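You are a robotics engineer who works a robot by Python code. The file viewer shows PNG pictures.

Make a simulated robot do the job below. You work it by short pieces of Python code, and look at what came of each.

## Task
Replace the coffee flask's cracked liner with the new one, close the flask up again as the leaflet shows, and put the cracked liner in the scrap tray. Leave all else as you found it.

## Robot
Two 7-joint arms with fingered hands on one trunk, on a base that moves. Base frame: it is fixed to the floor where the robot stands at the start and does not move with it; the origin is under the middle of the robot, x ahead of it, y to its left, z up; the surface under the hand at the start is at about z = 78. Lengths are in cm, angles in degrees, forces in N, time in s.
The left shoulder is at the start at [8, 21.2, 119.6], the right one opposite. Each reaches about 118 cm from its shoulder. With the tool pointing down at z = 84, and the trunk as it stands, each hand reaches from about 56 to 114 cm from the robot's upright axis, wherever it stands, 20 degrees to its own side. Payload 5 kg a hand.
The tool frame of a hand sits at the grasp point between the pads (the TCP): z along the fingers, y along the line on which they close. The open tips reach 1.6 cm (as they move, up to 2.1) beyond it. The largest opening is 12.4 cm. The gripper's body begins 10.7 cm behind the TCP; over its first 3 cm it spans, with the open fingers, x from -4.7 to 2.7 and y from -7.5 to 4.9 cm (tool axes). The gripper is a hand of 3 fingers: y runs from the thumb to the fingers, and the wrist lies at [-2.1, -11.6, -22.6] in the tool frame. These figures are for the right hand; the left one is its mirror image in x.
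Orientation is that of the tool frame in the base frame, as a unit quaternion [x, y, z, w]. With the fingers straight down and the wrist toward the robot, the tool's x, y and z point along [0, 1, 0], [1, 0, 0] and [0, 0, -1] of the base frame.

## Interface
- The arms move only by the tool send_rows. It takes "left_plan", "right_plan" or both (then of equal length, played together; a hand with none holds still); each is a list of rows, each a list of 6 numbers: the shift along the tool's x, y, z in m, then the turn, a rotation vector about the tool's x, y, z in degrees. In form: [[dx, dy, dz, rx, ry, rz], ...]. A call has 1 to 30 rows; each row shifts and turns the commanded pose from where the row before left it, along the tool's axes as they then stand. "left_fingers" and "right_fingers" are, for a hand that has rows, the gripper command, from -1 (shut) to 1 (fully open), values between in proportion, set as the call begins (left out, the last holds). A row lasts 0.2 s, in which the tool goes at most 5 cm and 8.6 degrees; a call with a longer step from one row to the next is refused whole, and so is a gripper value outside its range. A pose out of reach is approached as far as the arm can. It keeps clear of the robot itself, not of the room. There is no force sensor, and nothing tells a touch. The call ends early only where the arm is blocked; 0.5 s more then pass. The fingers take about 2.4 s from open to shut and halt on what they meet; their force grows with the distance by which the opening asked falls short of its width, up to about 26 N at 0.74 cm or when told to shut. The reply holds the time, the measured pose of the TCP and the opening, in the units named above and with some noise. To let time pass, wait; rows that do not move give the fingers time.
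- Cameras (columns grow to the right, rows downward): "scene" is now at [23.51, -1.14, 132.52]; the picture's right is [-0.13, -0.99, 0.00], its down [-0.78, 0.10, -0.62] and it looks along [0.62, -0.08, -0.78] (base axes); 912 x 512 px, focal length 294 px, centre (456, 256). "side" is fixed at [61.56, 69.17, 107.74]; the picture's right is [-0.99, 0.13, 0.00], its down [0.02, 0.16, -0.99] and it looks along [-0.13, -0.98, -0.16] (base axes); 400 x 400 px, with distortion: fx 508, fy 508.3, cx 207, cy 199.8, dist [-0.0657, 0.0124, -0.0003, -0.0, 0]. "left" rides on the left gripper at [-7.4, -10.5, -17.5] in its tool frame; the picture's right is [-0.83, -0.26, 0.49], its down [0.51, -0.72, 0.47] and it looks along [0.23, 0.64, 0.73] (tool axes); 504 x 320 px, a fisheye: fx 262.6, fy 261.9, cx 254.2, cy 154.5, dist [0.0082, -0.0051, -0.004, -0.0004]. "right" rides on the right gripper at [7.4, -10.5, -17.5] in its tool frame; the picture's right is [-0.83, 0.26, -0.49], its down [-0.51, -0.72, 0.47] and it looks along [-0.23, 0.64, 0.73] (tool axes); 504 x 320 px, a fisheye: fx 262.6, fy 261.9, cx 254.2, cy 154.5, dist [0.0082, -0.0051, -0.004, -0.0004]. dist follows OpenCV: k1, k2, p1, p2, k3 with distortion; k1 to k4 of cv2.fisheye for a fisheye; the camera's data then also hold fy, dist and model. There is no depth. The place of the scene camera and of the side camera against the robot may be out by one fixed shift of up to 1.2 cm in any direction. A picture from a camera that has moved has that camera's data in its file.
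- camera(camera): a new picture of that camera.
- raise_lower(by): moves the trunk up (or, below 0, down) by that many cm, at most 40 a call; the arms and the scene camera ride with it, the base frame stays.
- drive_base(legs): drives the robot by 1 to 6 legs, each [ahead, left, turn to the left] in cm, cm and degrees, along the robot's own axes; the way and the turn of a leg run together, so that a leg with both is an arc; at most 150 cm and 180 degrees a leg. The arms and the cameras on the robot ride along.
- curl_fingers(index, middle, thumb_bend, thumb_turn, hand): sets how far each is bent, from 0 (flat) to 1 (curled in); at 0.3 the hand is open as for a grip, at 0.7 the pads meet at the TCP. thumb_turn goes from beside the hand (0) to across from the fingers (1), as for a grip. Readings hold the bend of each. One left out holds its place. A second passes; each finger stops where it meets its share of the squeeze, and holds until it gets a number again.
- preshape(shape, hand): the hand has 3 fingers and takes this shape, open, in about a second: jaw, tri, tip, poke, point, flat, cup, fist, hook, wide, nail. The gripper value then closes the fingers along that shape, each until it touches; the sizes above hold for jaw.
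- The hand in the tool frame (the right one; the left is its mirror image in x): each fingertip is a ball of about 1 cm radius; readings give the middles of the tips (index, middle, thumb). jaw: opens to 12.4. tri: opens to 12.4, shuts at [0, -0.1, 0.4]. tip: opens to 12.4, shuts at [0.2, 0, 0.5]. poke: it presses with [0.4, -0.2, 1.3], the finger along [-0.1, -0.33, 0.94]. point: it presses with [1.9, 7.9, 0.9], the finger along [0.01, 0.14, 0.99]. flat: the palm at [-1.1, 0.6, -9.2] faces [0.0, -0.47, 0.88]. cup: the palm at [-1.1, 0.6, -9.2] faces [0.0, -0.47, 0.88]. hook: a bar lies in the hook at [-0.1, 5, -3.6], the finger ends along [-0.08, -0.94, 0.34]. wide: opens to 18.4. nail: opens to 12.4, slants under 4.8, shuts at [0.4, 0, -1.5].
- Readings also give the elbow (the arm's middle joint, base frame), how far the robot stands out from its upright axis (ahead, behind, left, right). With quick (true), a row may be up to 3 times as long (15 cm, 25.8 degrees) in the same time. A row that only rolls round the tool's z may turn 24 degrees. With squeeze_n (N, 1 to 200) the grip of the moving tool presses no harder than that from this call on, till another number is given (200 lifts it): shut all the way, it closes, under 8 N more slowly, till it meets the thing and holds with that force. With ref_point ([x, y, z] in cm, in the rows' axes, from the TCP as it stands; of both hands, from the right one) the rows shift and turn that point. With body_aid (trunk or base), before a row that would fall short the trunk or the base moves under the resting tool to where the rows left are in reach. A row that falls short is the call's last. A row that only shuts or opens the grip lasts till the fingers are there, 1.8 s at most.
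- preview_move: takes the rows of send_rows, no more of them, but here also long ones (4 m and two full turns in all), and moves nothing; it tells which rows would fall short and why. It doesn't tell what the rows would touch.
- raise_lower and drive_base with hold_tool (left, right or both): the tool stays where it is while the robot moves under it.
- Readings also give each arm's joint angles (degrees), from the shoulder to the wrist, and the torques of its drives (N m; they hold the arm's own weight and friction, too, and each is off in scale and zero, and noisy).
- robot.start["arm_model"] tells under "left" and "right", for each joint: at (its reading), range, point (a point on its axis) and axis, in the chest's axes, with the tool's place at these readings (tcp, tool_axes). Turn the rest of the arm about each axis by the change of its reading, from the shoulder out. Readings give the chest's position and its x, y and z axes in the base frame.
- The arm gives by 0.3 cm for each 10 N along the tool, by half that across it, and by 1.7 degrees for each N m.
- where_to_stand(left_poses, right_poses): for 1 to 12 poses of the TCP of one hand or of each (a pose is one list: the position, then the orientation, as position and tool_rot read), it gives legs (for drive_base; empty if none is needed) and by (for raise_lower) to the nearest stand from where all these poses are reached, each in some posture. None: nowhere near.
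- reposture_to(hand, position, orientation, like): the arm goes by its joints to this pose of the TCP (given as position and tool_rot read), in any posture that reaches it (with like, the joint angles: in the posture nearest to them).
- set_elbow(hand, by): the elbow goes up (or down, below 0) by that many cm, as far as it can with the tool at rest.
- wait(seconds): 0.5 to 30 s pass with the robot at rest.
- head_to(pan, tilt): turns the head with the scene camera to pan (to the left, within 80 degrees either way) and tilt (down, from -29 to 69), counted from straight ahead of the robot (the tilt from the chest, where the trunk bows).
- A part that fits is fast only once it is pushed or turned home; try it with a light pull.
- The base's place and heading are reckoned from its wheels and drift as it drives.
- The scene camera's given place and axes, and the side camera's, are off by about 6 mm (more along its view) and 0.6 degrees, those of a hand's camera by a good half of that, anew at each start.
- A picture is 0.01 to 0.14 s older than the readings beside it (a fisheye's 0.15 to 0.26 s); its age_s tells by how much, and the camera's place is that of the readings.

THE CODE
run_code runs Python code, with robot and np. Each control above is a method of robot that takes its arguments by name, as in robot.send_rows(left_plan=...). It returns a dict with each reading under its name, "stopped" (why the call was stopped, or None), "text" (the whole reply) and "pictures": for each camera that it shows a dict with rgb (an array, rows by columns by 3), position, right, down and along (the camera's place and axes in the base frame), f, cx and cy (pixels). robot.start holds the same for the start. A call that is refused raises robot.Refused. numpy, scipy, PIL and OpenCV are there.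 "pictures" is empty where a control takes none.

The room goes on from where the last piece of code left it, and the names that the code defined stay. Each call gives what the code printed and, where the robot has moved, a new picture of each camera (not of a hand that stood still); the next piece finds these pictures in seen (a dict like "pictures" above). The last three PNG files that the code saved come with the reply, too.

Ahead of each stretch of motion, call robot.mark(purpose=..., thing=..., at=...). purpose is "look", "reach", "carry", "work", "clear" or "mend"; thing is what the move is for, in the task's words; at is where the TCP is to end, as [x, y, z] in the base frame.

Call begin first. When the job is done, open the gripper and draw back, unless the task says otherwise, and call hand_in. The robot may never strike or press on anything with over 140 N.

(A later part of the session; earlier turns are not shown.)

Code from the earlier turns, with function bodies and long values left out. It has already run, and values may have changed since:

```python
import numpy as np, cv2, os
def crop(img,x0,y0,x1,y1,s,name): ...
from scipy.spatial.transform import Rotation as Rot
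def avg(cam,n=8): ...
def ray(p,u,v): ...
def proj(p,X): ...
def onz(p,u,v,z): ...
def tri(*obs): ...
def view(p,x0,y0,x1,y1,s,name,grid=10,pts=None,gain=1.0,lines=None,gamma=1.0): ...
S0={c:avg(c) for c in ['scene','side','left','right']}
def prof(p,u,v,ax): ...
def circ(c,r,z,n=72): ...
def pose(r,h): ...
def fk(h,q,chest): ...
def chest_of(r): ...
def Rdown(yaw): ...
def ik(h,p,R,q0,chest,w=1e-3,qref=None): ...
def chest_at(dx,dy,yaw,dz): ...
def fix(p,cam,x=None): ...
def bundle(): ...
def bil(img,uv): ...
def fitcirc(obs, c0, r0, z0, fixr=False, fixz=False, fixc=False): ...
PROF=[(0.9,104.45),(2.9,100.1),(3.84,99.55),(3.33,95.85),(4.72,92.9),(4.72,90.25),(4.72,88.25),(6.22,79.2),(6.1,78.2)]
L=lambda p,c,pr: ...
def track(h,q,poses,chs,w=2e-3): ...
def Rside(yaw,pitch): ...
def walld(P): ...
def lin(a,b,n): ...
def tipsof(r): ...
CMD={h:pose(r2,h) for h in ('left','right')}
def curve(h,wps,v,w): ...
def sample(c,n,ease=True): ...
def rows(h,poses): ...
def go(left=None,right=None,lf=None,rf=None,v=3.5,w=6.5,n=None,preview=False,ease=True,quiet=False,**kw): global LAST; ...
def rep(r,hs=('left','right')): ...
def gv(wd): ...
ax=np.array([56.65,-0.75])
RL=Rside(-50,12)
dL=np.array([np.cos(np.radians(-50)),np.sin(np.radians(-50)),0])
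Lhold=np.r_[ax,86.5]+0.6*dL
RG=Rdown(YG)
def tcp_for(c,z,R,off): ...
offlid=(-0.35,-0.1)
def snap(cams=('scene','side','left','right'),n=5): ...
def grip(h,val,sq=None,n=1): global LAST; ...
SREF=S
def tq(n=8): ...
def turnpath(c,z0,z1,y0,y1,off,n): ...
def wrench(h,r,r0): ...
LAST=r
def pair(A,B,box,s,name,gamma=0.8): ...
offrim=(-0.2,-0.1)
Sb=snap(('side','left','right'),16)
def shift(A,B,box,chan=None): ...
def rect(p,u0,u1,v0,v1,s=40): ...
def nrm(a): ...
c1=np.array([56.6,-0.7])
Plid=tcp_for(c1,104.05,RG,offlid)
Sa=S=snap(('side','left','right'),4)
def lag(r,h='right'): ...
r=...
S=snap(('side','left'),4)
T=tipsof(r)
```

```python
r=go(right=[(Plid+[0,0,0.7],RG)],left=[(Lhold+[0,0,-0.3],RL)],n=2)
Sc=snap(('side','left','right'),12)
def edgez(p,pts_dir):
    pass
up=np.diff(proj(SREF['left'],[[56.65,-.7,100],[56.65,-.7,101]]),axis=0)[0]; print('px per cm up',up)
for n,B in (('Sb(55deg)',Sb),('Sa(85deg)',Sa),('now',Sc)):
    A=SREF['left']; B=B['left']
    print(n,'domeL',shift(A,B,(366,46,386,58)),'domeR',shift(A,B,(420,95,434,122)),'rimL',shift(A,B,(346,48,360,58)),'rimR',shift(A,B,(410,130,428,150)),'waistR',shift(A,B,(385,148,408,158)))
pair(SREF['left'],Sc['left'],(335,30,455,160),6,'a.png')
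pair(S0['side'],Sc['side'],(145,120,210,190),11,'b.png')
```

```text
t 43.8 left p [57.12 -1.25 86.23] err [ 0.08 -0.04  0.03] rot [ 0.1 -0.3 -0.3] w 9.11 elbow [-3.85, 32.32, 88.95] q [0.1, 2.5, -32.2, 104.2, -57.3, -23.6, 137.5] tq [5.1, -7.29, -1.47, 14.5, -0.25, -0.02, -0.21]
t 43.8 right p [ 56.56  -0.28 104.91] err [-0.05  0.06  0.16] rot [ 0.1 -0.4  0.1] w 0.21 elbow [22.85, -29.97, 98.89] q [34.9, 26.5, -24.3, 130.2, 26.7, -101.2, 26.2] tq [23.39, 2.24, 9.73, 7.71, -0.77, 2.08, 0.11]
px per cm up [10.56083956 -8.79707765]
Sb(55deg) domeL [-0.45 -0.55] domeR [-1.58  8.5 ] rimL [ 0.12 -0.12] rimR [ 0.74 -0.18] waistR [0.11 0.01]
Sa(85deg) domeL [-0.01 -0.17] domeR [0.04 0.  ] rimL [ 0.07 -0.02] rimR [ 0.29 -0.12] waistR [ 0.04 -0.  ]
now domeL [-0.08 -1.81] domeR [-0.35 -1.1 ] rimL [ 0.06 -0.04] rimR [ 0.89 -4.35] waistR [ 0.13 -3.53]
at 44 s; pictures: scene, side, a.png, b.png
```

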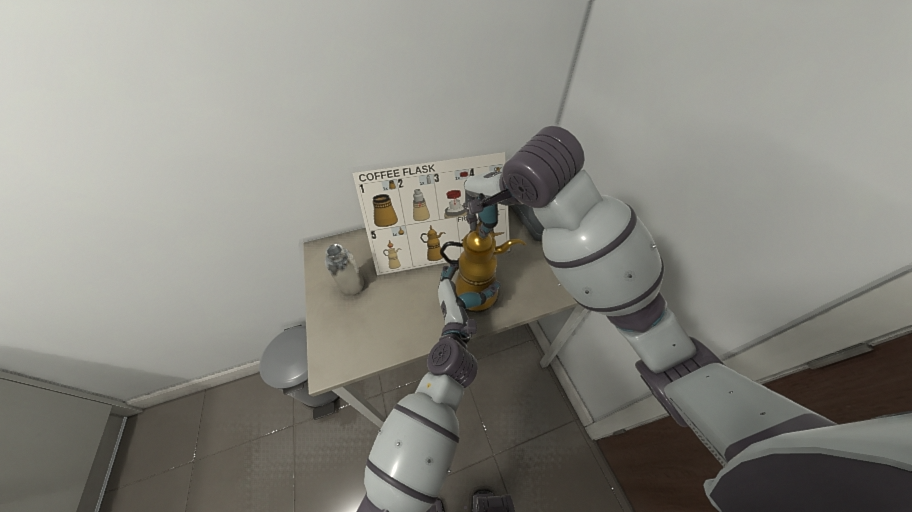

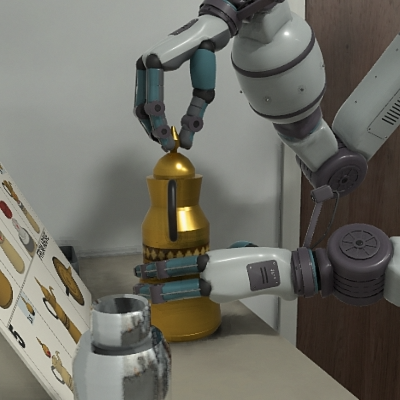

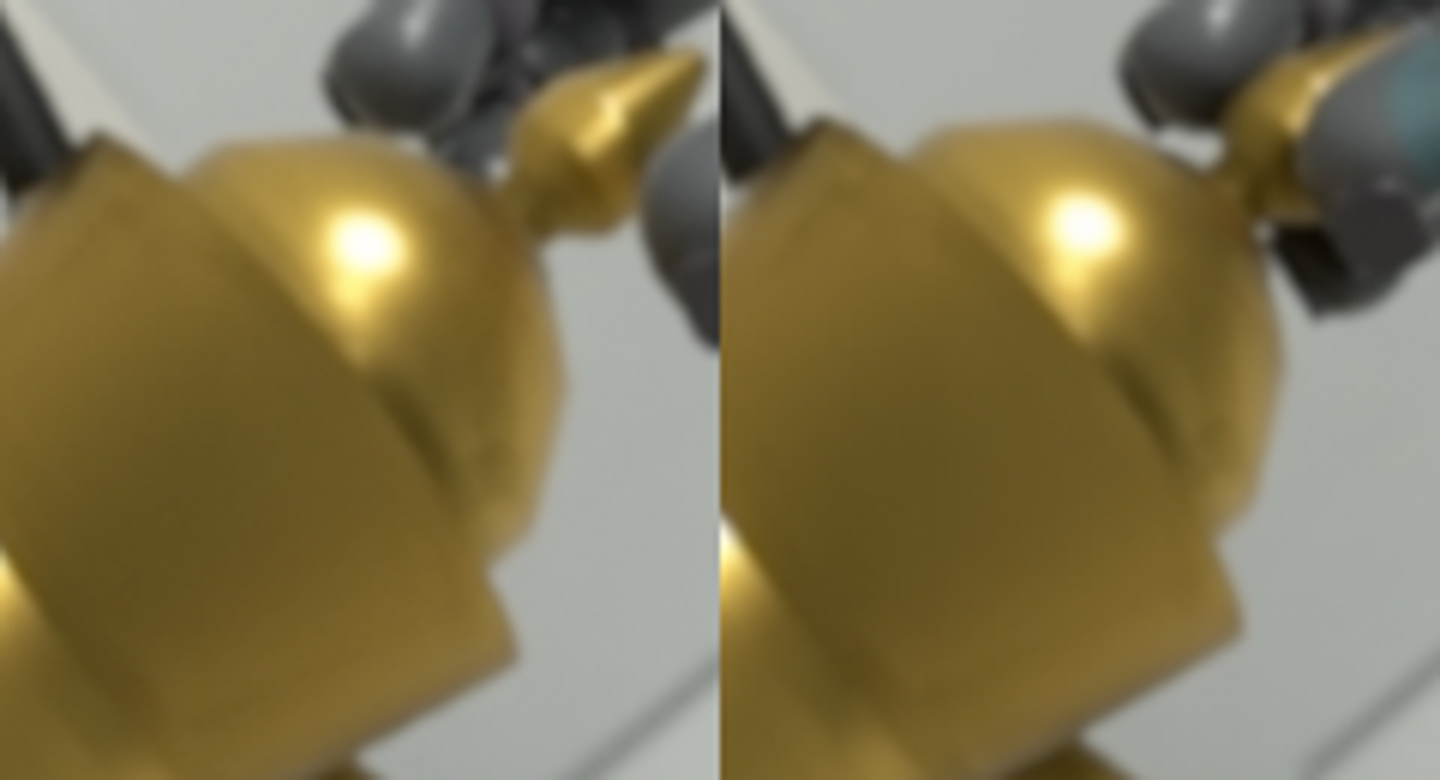

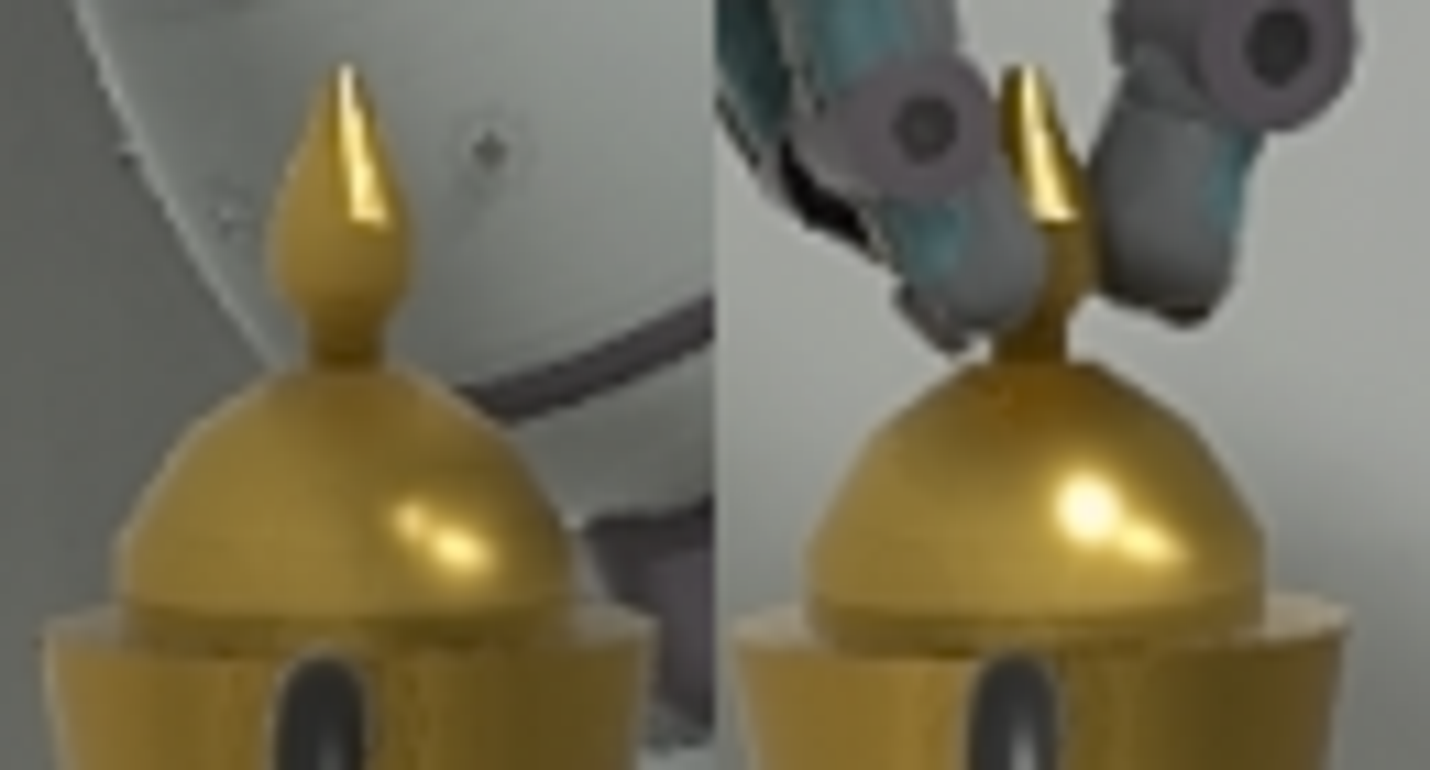

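```python
robot.mark(purpose='reach',thing='head of the coffee flask',at=[56.7,-0.6,97.8])
r=grip('right',gv(10.5))
CMD['right']=pose(r,'right')
r=grip('left',gv(11.0))
Lhold=np.r_[56.62,-0.72,86.4]+0.35*dL
r=go(left=[(Lhold,RL)],n=1)
r=grip('left',-1)
S=snap(('side','left','scene'),6); T=tipsof(r)
view(S['side'],110,70,290,350,4,'a.png',lines=L(S['side'],ax,PROF),pts=proj(S['side'],T),gamma=0.8)
view(S['left'],100,0,504,320,3,'b.png',lines=L(S['left'],ax,PROF),pts=proj(S['left'],T),gamma=0.8,grid=20)
B=S['side'];print('knob',shift(S0['side'],B,(166,122,186,158)),'handle top',shift(S0['side'],B,(166,178,182,188)),'handle bot',shift(S0['side'],B,(166,232,182,245)),'band',shift(S0['side'],B,(150,243,190,255),1),'base',shift(S0['side'],B,(185,315,225,345)))
```

```text
t 46.3 right p [ 56.49  -0.45 104.78] err [-0.12 -0.11  0.03] rot [-0.  -0.3 -0. ] w 10.59 elbow [22.85, -29.97, 98.89] q [34.9, 26.4, -24.4, 130.1, 26.6, -101.4, 26.2] tq [21.45, 4.27, 7.75, 6.1, -0.42, 1.35, -0.05]
[[0.81, 6.18, 0.5], [-1.58, 6.25, 0.52], [0.01, -6.39, 0.39]] [0.36, 0.36, 0.36, 0.98]
t 47.8 left p [57.08 -1.29 86.11] err [ 0.04 -0.08 -0.09] rot [-0.   0.  -0.1] w 11.29 elbow [-3.79, 31.85, 88.91] q [-0.1, 2.3, -32.1, 104.1, -57.5, -23.6, 137.6] tq [10.52, -9.98, -0.95, 18.79, -0.66, 0.82, 0.07]
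[[-0.95, 6.4, 0.54], [1.53, 6.88, 0.46], [-0.03, -6.63, 0.37]] [0.34, 0.32, 0.34, 0.98]
t 48.4 left p [56.88 -0.95 86.38] err [ 0.04  0.04 -0.02] rot [ 0.   0.2 -0.1] w 11.17 elbow [-4.28, 32.44, 89.02] q [-0.2, 2.8, -32.2, 104.8, -56.7, -24.0, 137.2] tq [10.33, -9.64, -0.87, 18.87, -0.76, 0.88, 0.06]
t 49.7 left p [56.92 -0.88 86.33] err [ 0.08  0.11 -0.07] rot [-0.   0.  -0.1] w 9.57 elbow [-3.87, 32.4, 89.18] q [-0.2, 2.7, -32.2, 104.7, -56.9, -23.9, 137.2] tq [8.71, -9.92, -0.96, 18.49, -0.65, 0.84, 0.08]
[[-0.88, 5.47, 0.52], [1.52, 6.19, 0.47], [-0.05, -5.74, 0.4]] [0.41, 0.37, 0.39, 0.98]
knob [-0.08  0.07] handle top [0.31 0.13] handle bot [0.07 0.11] band [0.02 0.09] base [0.01 0.02]
at 50 s; pictures: scene, right, left, side, a.png, b.png
```

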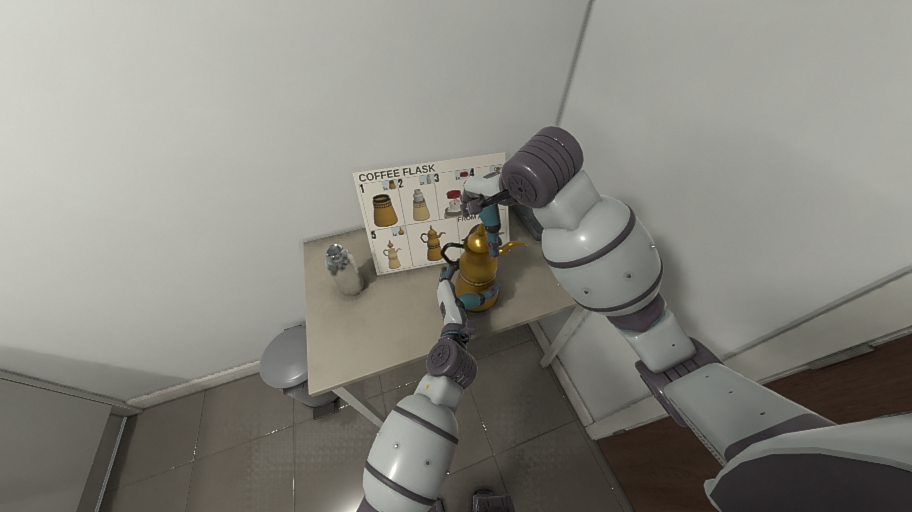

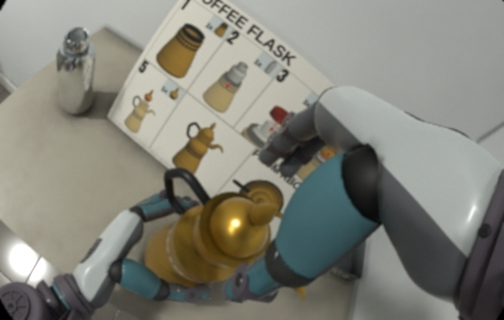

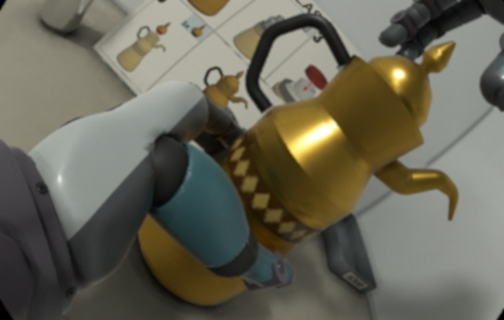

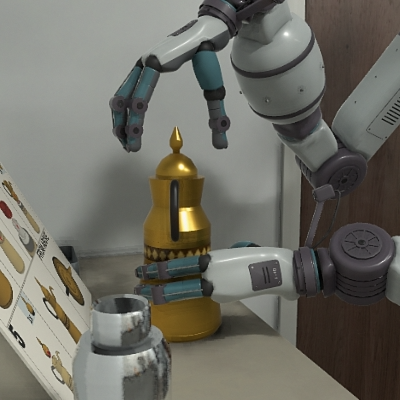

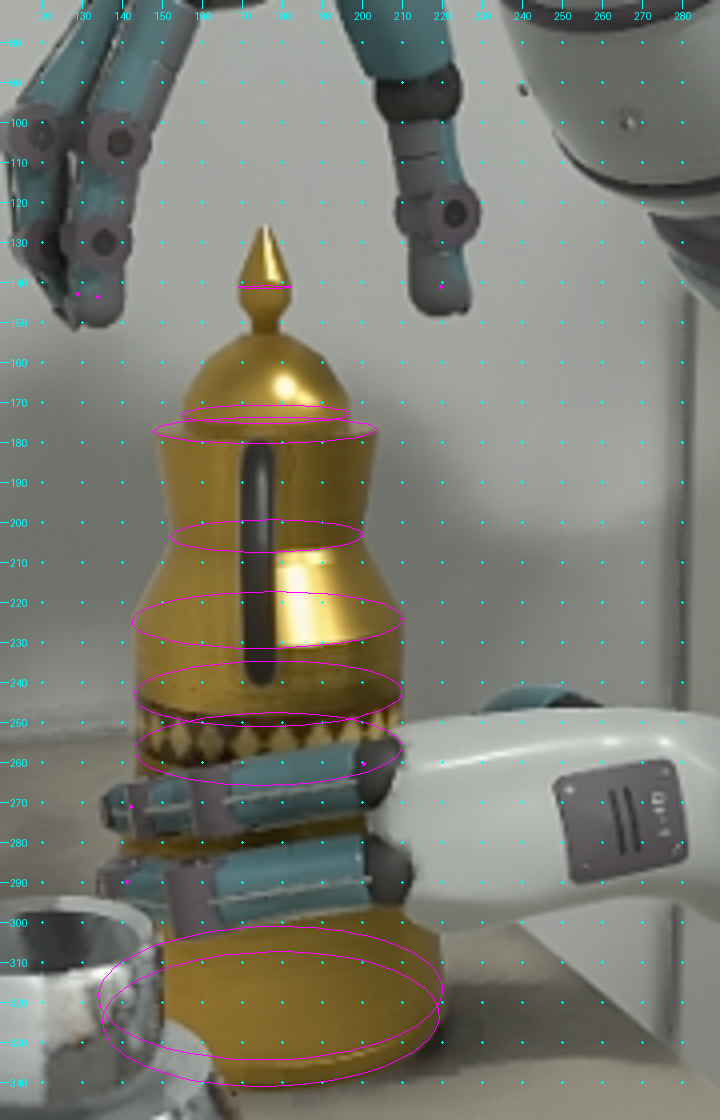

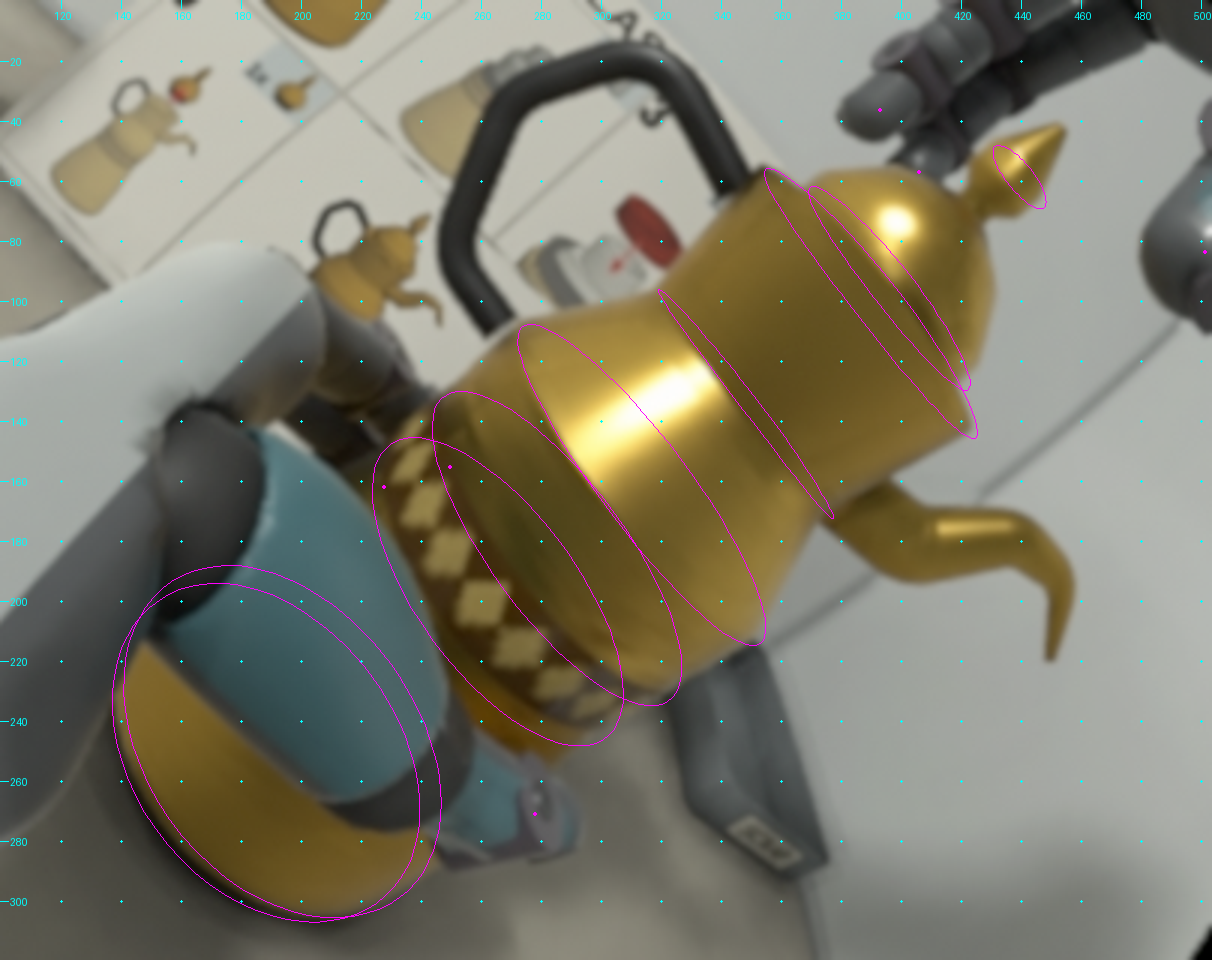

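```python
SREF2=S
c1=np.array([56.63,-0.7]); offh=(-0.2,-0.1)
r=go(right=[(tcp_for(c1,101.5,Rdown(5),offh),Rdown(5)),(tcp_for(c1,97.8,Rdown(0),offh),Rdown(0))],v=2.5)
r=grip('right',-1); T0=r['right_joint torques']; rep(r,['left'])
Sa=S=snap(('side','left','right'),4); T=tipsof(r)
view(S['side'],110,90,290,300,5,'a.png',lines=L(S['side'],ax,PROF),pts=proj(S['side'],T),gamma=0.8)
```

```text
t 51.3 right p [56.68 -0.46 97.73] err [-0.05  0.04 -0.07] rot [0.2 0.4 0.5] w 10.6 elbow [18.98, -28.24, 95.44] q [28.9, 24.2, -27.8, 127.5, 12.1, -99.5, 36.4] tq [18.15, 2.65, 8.84, 8.12, -0.64, 1.42, -0.12]
t 53.6 right p [56.67 -0.47 97.7 ] err [-0.06  0.03 -0.1 ] rot [0.2 0.3 0.5] w 6.12 elbow [18.98, -28.24, 95.44] q [28.9, 24.3, -27.8, 127.5, 12.0, -99.4, 36.4] tq [18.73, 2.46, 9.32, 8.13, -0.75, 1.59, 0.1]
[[0.81, 3.89, 0.57], [-1.55, 3.8, 0.47], [-0.05, -4.45, 0.41]] [0.51, 0.52, 0.49, 1.0]
t 53.6 left p [56.88 -0.88 86.3 ] err [ 0.04  0.11 -0.1 ] rot [ 0.2  0.1 -0.1] w 9.46 elbow [-4.19, 32.46, 88.89] q [-0.2, 2.8, -32.2, 104.8, -56.7, -24.0, 137.1] tq [10.07, -8.59, -1.28, 18.27, -0.54, 0.74, -0.01]
at 54 s; pictures: scene, right, side, a.png
```

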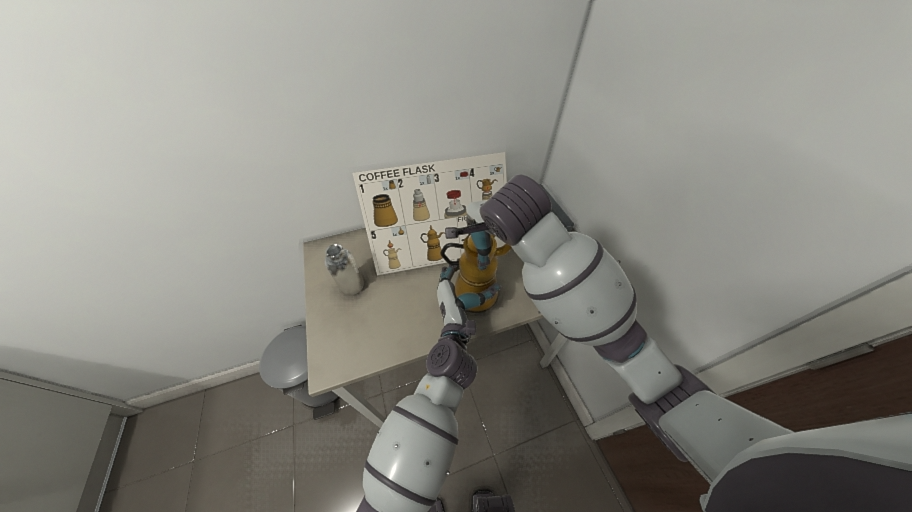

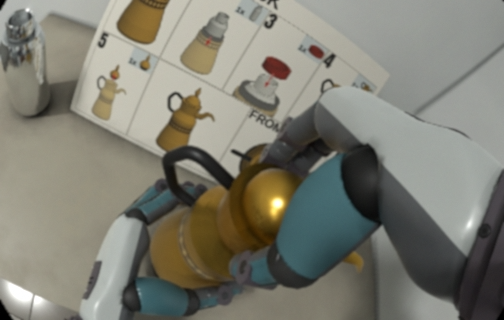

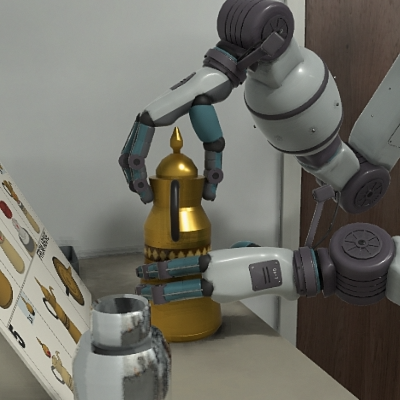

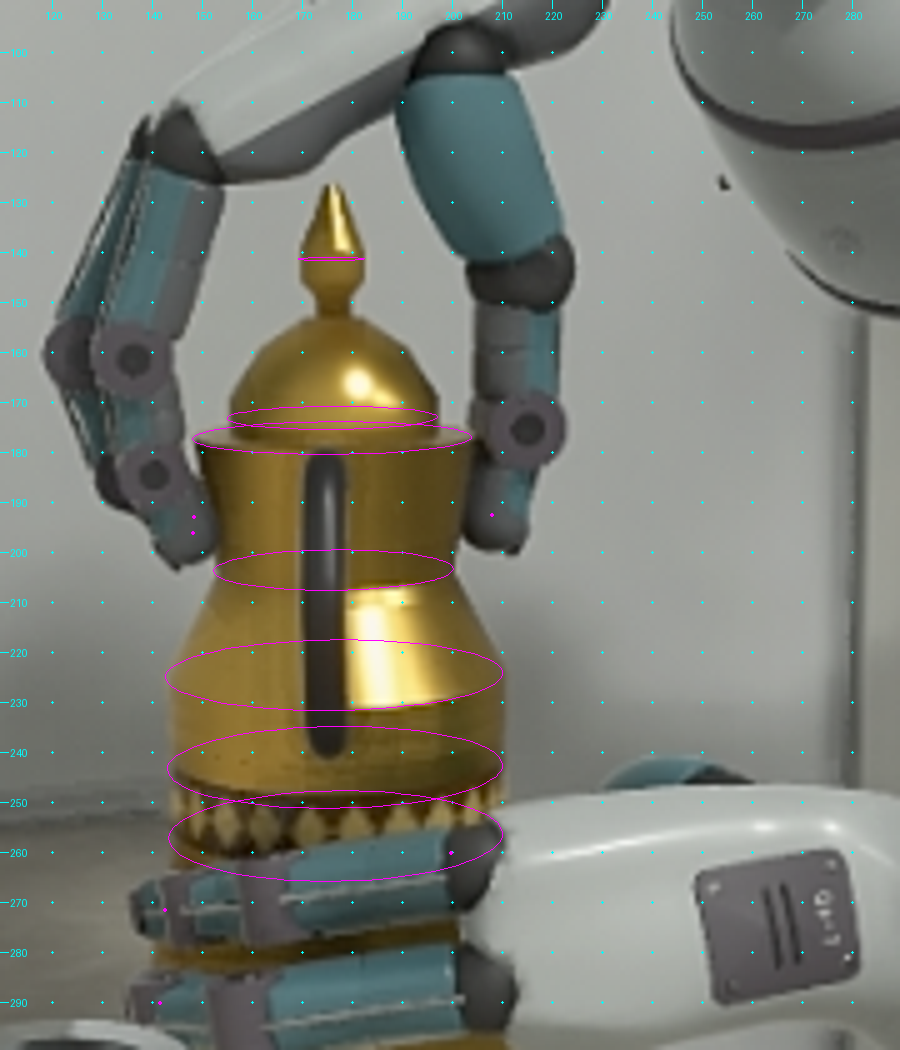

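```python
CMD['right']=(np.array([56.68,-0.47,97.73]),Rot.from_rotvec(np.radians([0.15,0.3,0.45]))*CMD['right'][1])
robot.mark(purpose='work',thing='head of the coffee flask (turn it loose)',at=[56.7,-0.5,97.7])
r=go(right=turnpath(c1,97.73,97.73,0,15,offh,2),w=4); rep(r,['left']); print(r['right_fingertips'],r['left_fingertips'])
S=snap(('side','left'),4); T=tipsof(r)
pair(Sa['side'],S['side'],(125,115,230,300),6,'a.png')
pair(Sa['left'],S['left'],(220,0,504,260),3,'b.png')
```

```text
t 55.6 right p [56.83 -0.49 97.78] err [ 0.16 -0.01  0.05] rot [-0.3  0.1 -1.5] w 5.86 elbow [18.86, -31.07, 97.1] q [29.3, 27.7, -26.8, 126.9, 21.7, -93.3, 26.9] tq [20.21, 5.26, 10.76, 9.42, -0.61, 1.73, -0.65]
t 55.6 left p [56.79 -0.91 86.38] err [-0.05  0.08 -0.02] rot [ 0.1 -0.   0.8] w 9.35 elbow [-4.54, 31.69, 88.97] q [-0.6, 1.9, -31.7, 104.7, -58.2, -24.1, 137.5] tq [9.49, -10.93, -2.52, 18.63, -0.55, 1.51, 0.06]
[[0.81, 3.89, 0.57], [-1.66, 3.68, 0.48], [0.33, -4.34, 0.32]] [[-0.88, 5.47, 0.52], [1.52, 6.19, 0.47], [-0.17, -5.58, 0.42]]
at 56 s; pictures: scene, right, side, a.png, b.png
```

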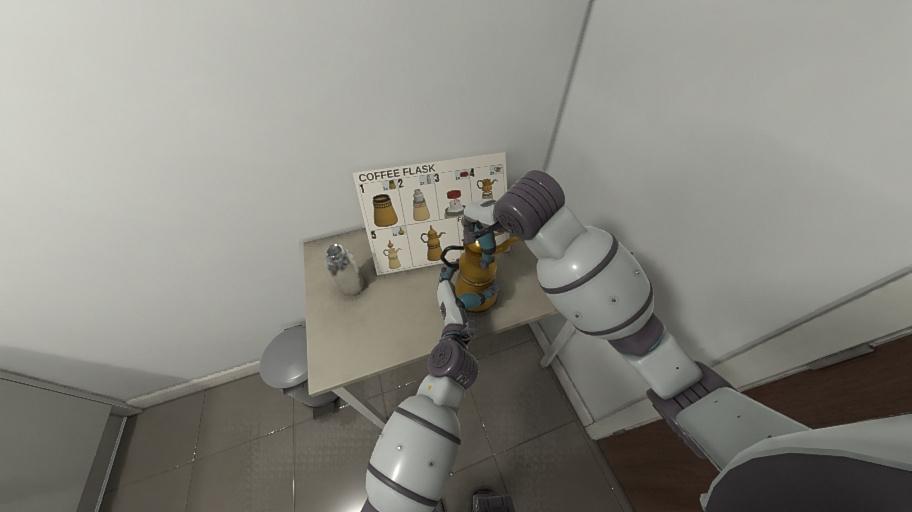

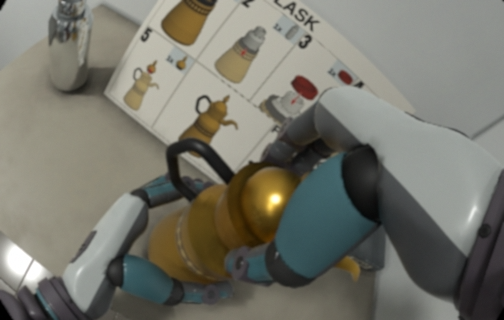

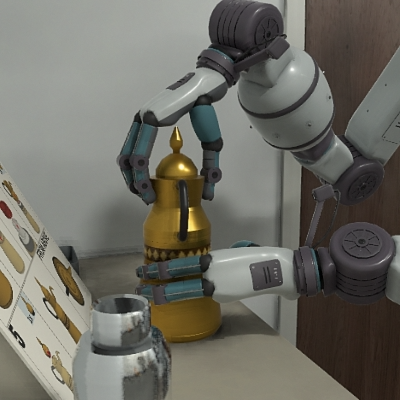

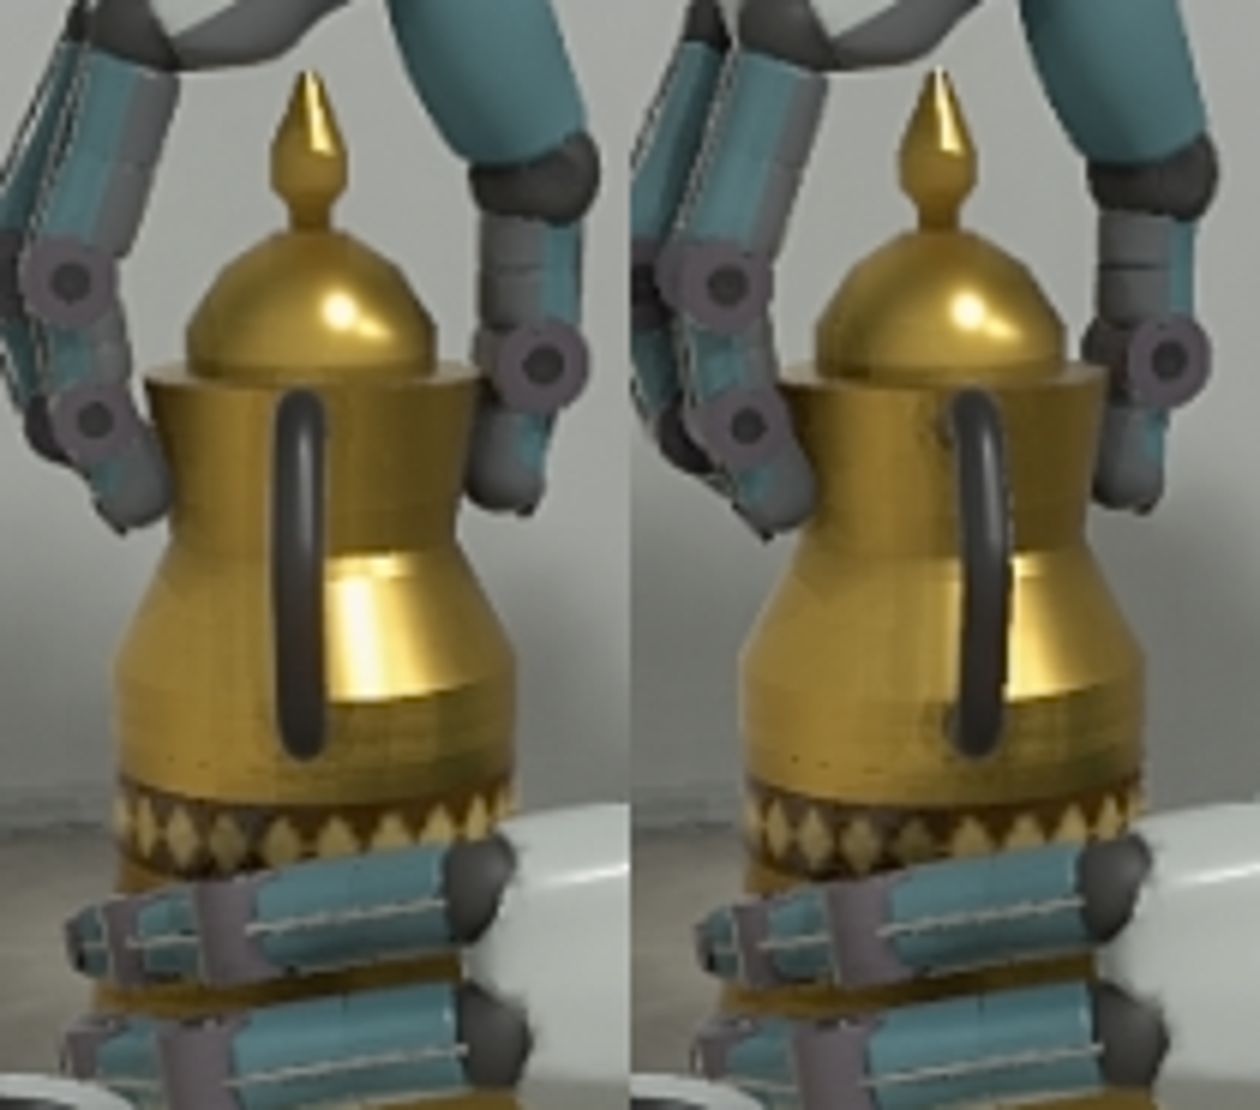

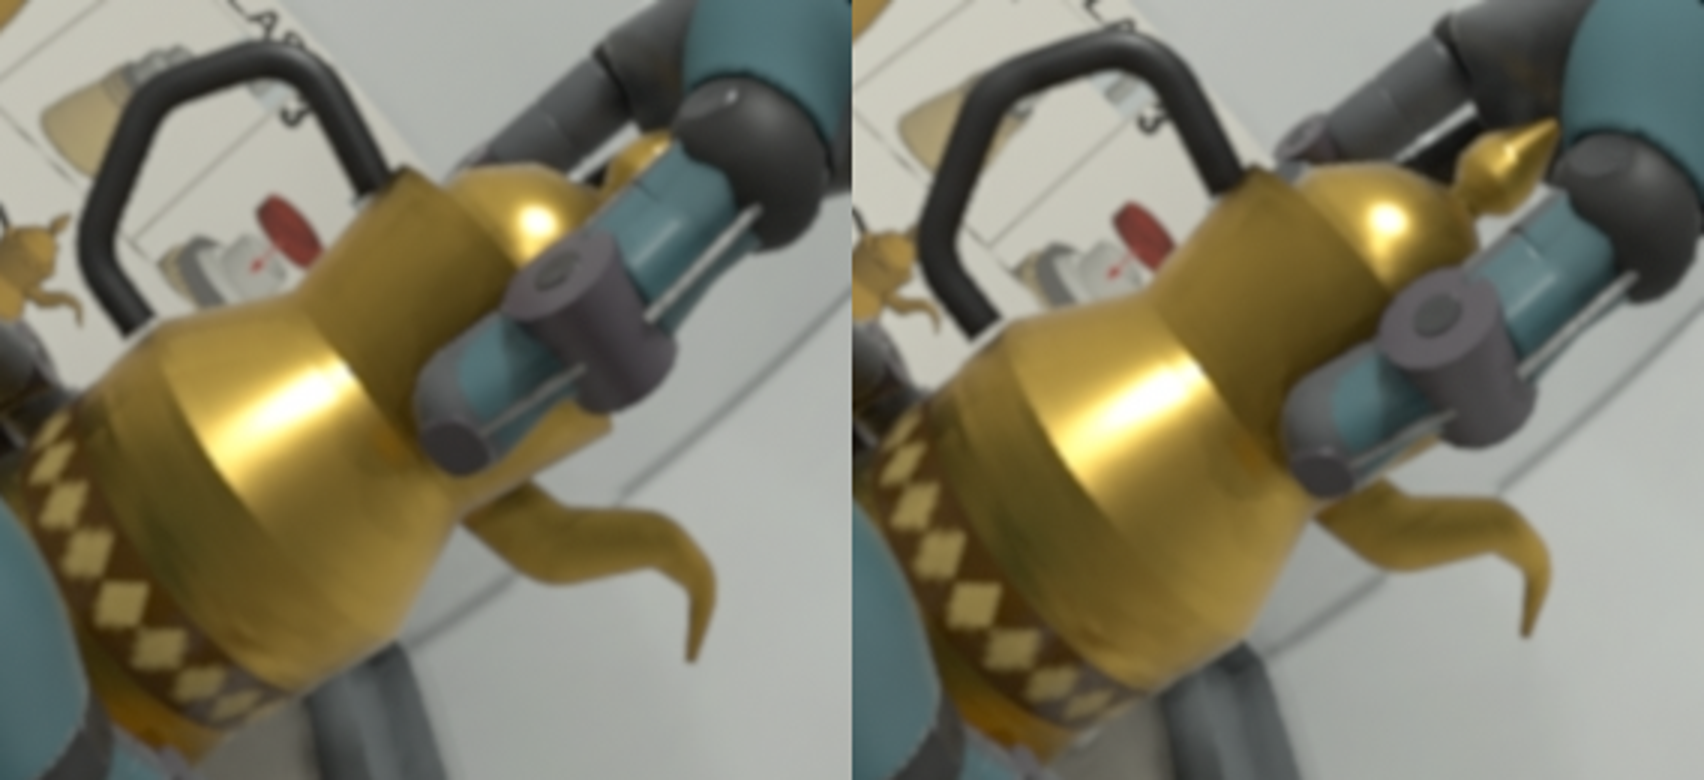

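```python
r=go(right=turnpath(c1,97.73,97.75,15,50,offh,4),w=6); rep(r,['left']); print(r['right_fingertips'],r['left_fingertips'],r['stands out'])
S=snap(('side','left'),6); T=tipsof(r)
B=S['side'];print('knob',shift(Sa['side'],B,(166,124,186,150)),'band',shift(Sa['side'],B,(150,249,190,257),1),'base',shift(Sa['side'],B,(185,315,225,345)))
pair(Sa['side'],S['side'],(125,115,250,300),5,'a.png')
pair(Sa['left'],S['left'],(200,0,504,260),3,'b.png')
```

```text
t 57.5 right p [56.59 -0.43 97.63] err [ 0.05  0.06 -0.12] rot [ 0.1 -0.4 -0.3] w 5.85 elbow [20.32, -36.53, 101.14] q [33.1, 35.1, -26.6, 121.0, 50.9, -81.7, -4.9] tq [23.52, 7.2, 13.03, 7.01, -0.22, 1.59, -0.24]
t 57.5 left p [56.9  -1.07 86.35] err [ 0.06 -0.08 -0.05] rot [0.  0.1 0.2] w 9.48 elbow [-3.81, 32.14, 88.89] q [-0.2, 2.4, -32.1, 104.7, -57.2, -24.0, 137.3] tq [8.14, -8.37, -1.48, 18.11, -0.49, 0.78, -0.08]
[[1.06, 3.76, 0.5], [-1.39, 3.87, 0.51], [-0.28, -4.39, 0.35]] [[-0.88, 5.47, 0.52], [1.52, 6.19, 0.47], [-0.01, -5.61, 0.38]] [63.9, 26.0, 29.4, 56.5]
knob [1.22 0.84] band [-0.04  0.01] base [-0.2 -0. ]
at 58 s; pictures: scene, right, side, a.png, b.png
```

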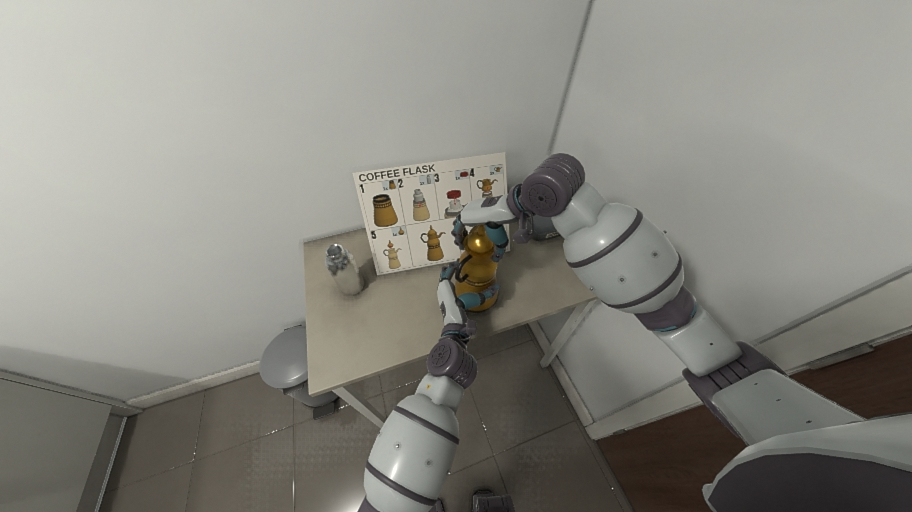

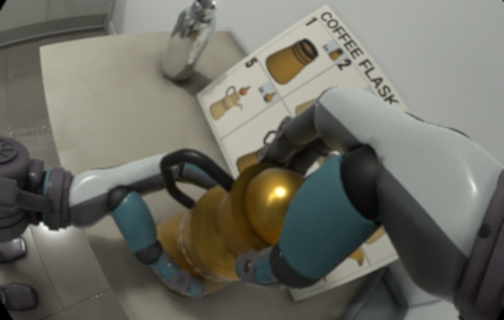

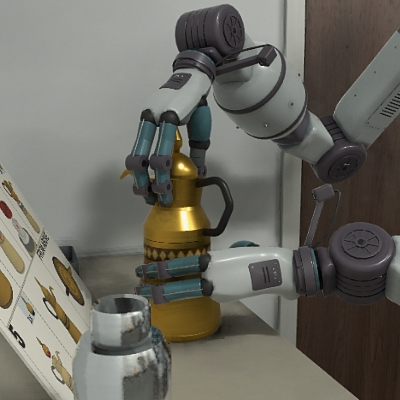

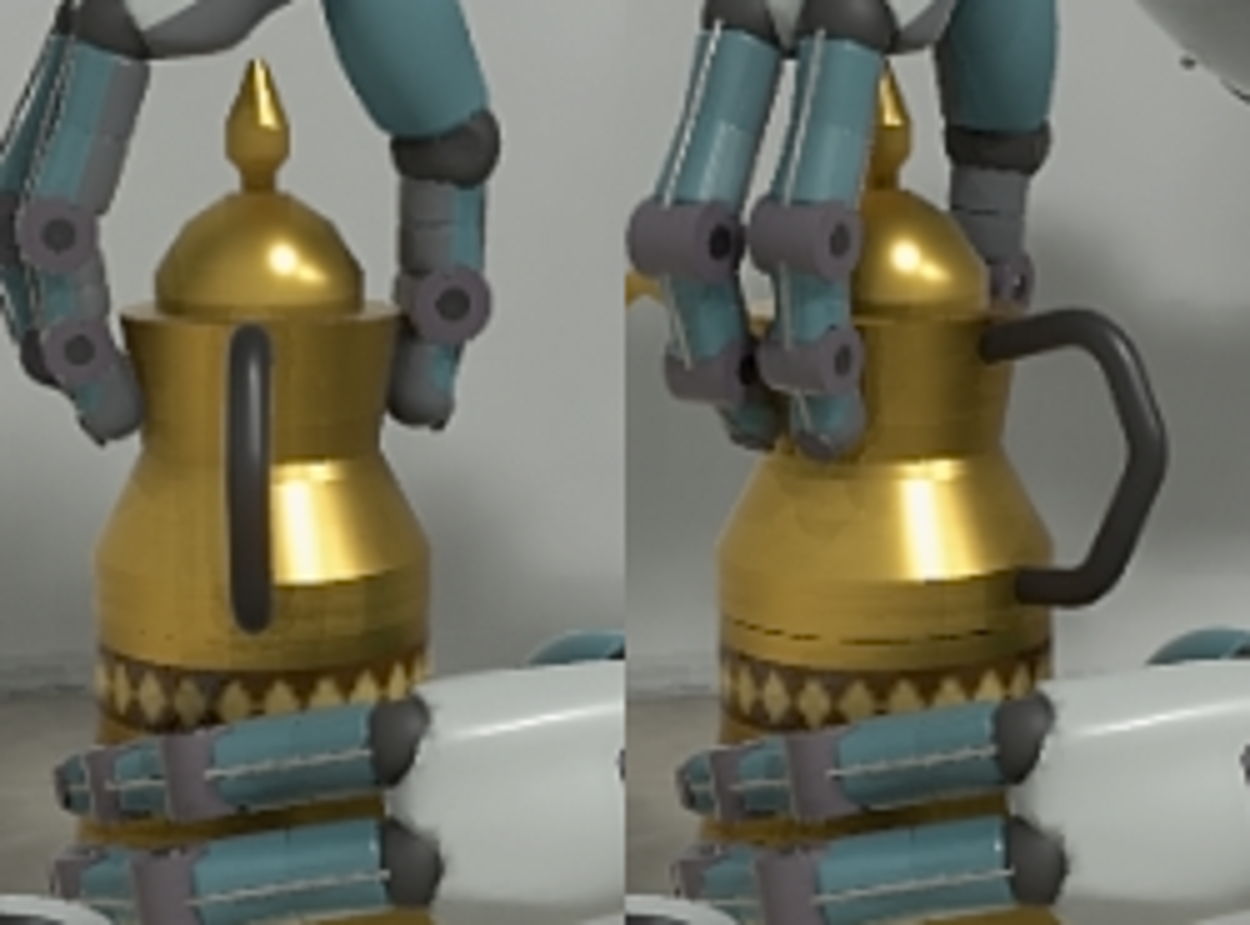

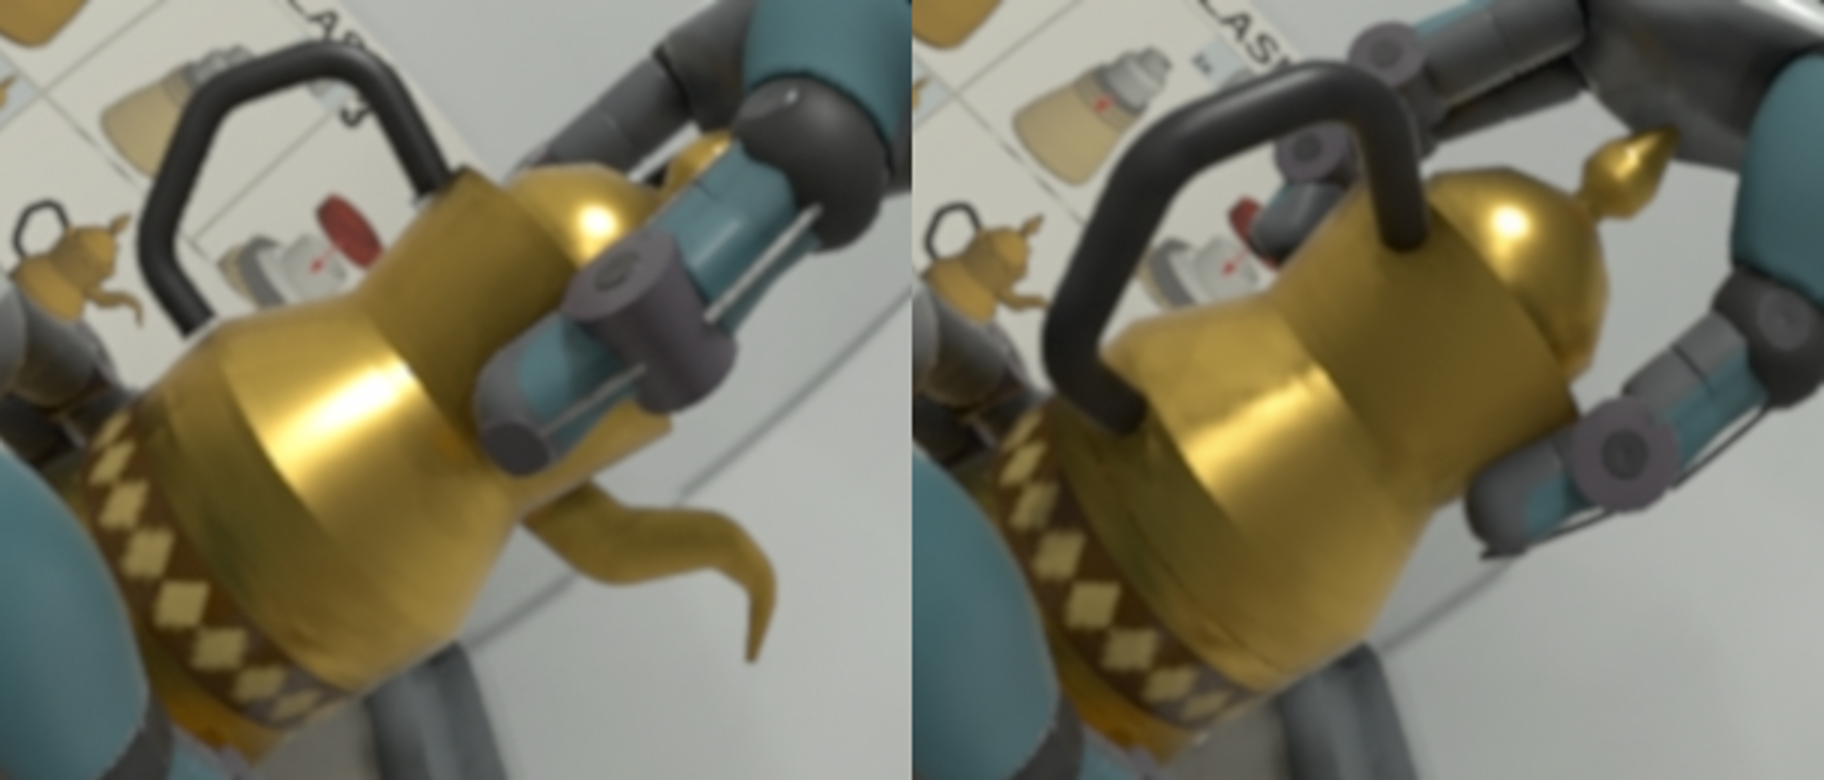

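```python
chN=chest_of(LAST)
def simR(q,path,show=True):
    o=track('right',q,path,[chN]*len(path))
    for (p,R),(q,e,pts) in zip(path,o):
        if show: print(round(float(np.degrees(np.arctan2(*R.apply([0,1,0])[1::-1])))),q.round(0),round(e,2),pts[3].round(1),walld(pts[[3,5]]).round(1))
    return o[-1][0]
q=simR(LAST['right_joint angles'],turnpath(c1,97.8,98.2,50,190,offh,10))
PS=go(right=turnpath(c1,97.8,98.2,50,180,offh,10),preview=True,w=7)
```

```text
64 [ 36.  36. -27. 117.  62. -82. -19.] 0.0 [ 21.7 -37.1 102.2] [13.6 31.8]
78 [ 39.  36. -28. 113.  70. -85. -33.] 0.0 [ 23.5 -36.8 103.1] [13.5 30.7]
92 [ 42.  35. -30. 109.  77. -90. -46.] 0.0 [ 25.6 -36.1 104. ] [13.7 30.4]
106 [ 45.  33. -33. 104.  83. -96. -58.] 0.0 [ 27.7 -35.  104.9] [14.3 30.7]
120 [  48.   32.  -35.  100.   86. -103.  -69.] 0.0 [ 29.9 -33.8 105.8] [15.1 31.7]
134 [  52.   30.  -39.   97.   89. -109.  -80.] 0.0 [ 32.  -32.5 106.8] [16.  33.3]
148 [  55.   29.  -42.   94.   90. -115.  -91.] 0.0 [ 33.9 -31.3 107.9] [16.8 35.5]
162 [  62.   31.  -54.   93.   95. -115. -102.] 0.0 [ 36.6 -32.4 112.3] [15.1 38. ]
176 [  70.   32.  -66.   92.   98. -115. -113.] 0.0 [ 39.1 -32.7 116.6] [14.3 40.7]
-170 [  77.   32.  -76.   92.  100. -115. -125.] 0.0 [ 41.2 -32.4 120.7] [14.2 43.6]
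21 every row is in reach
right fingertips at the last pose, as now bent (base frame): [[52.8, -1.8, 97.7], [52.8, 0.6, 97.7], [61.0, -0.5, 97.9]]
at 58 s; pictures: scene, side
```

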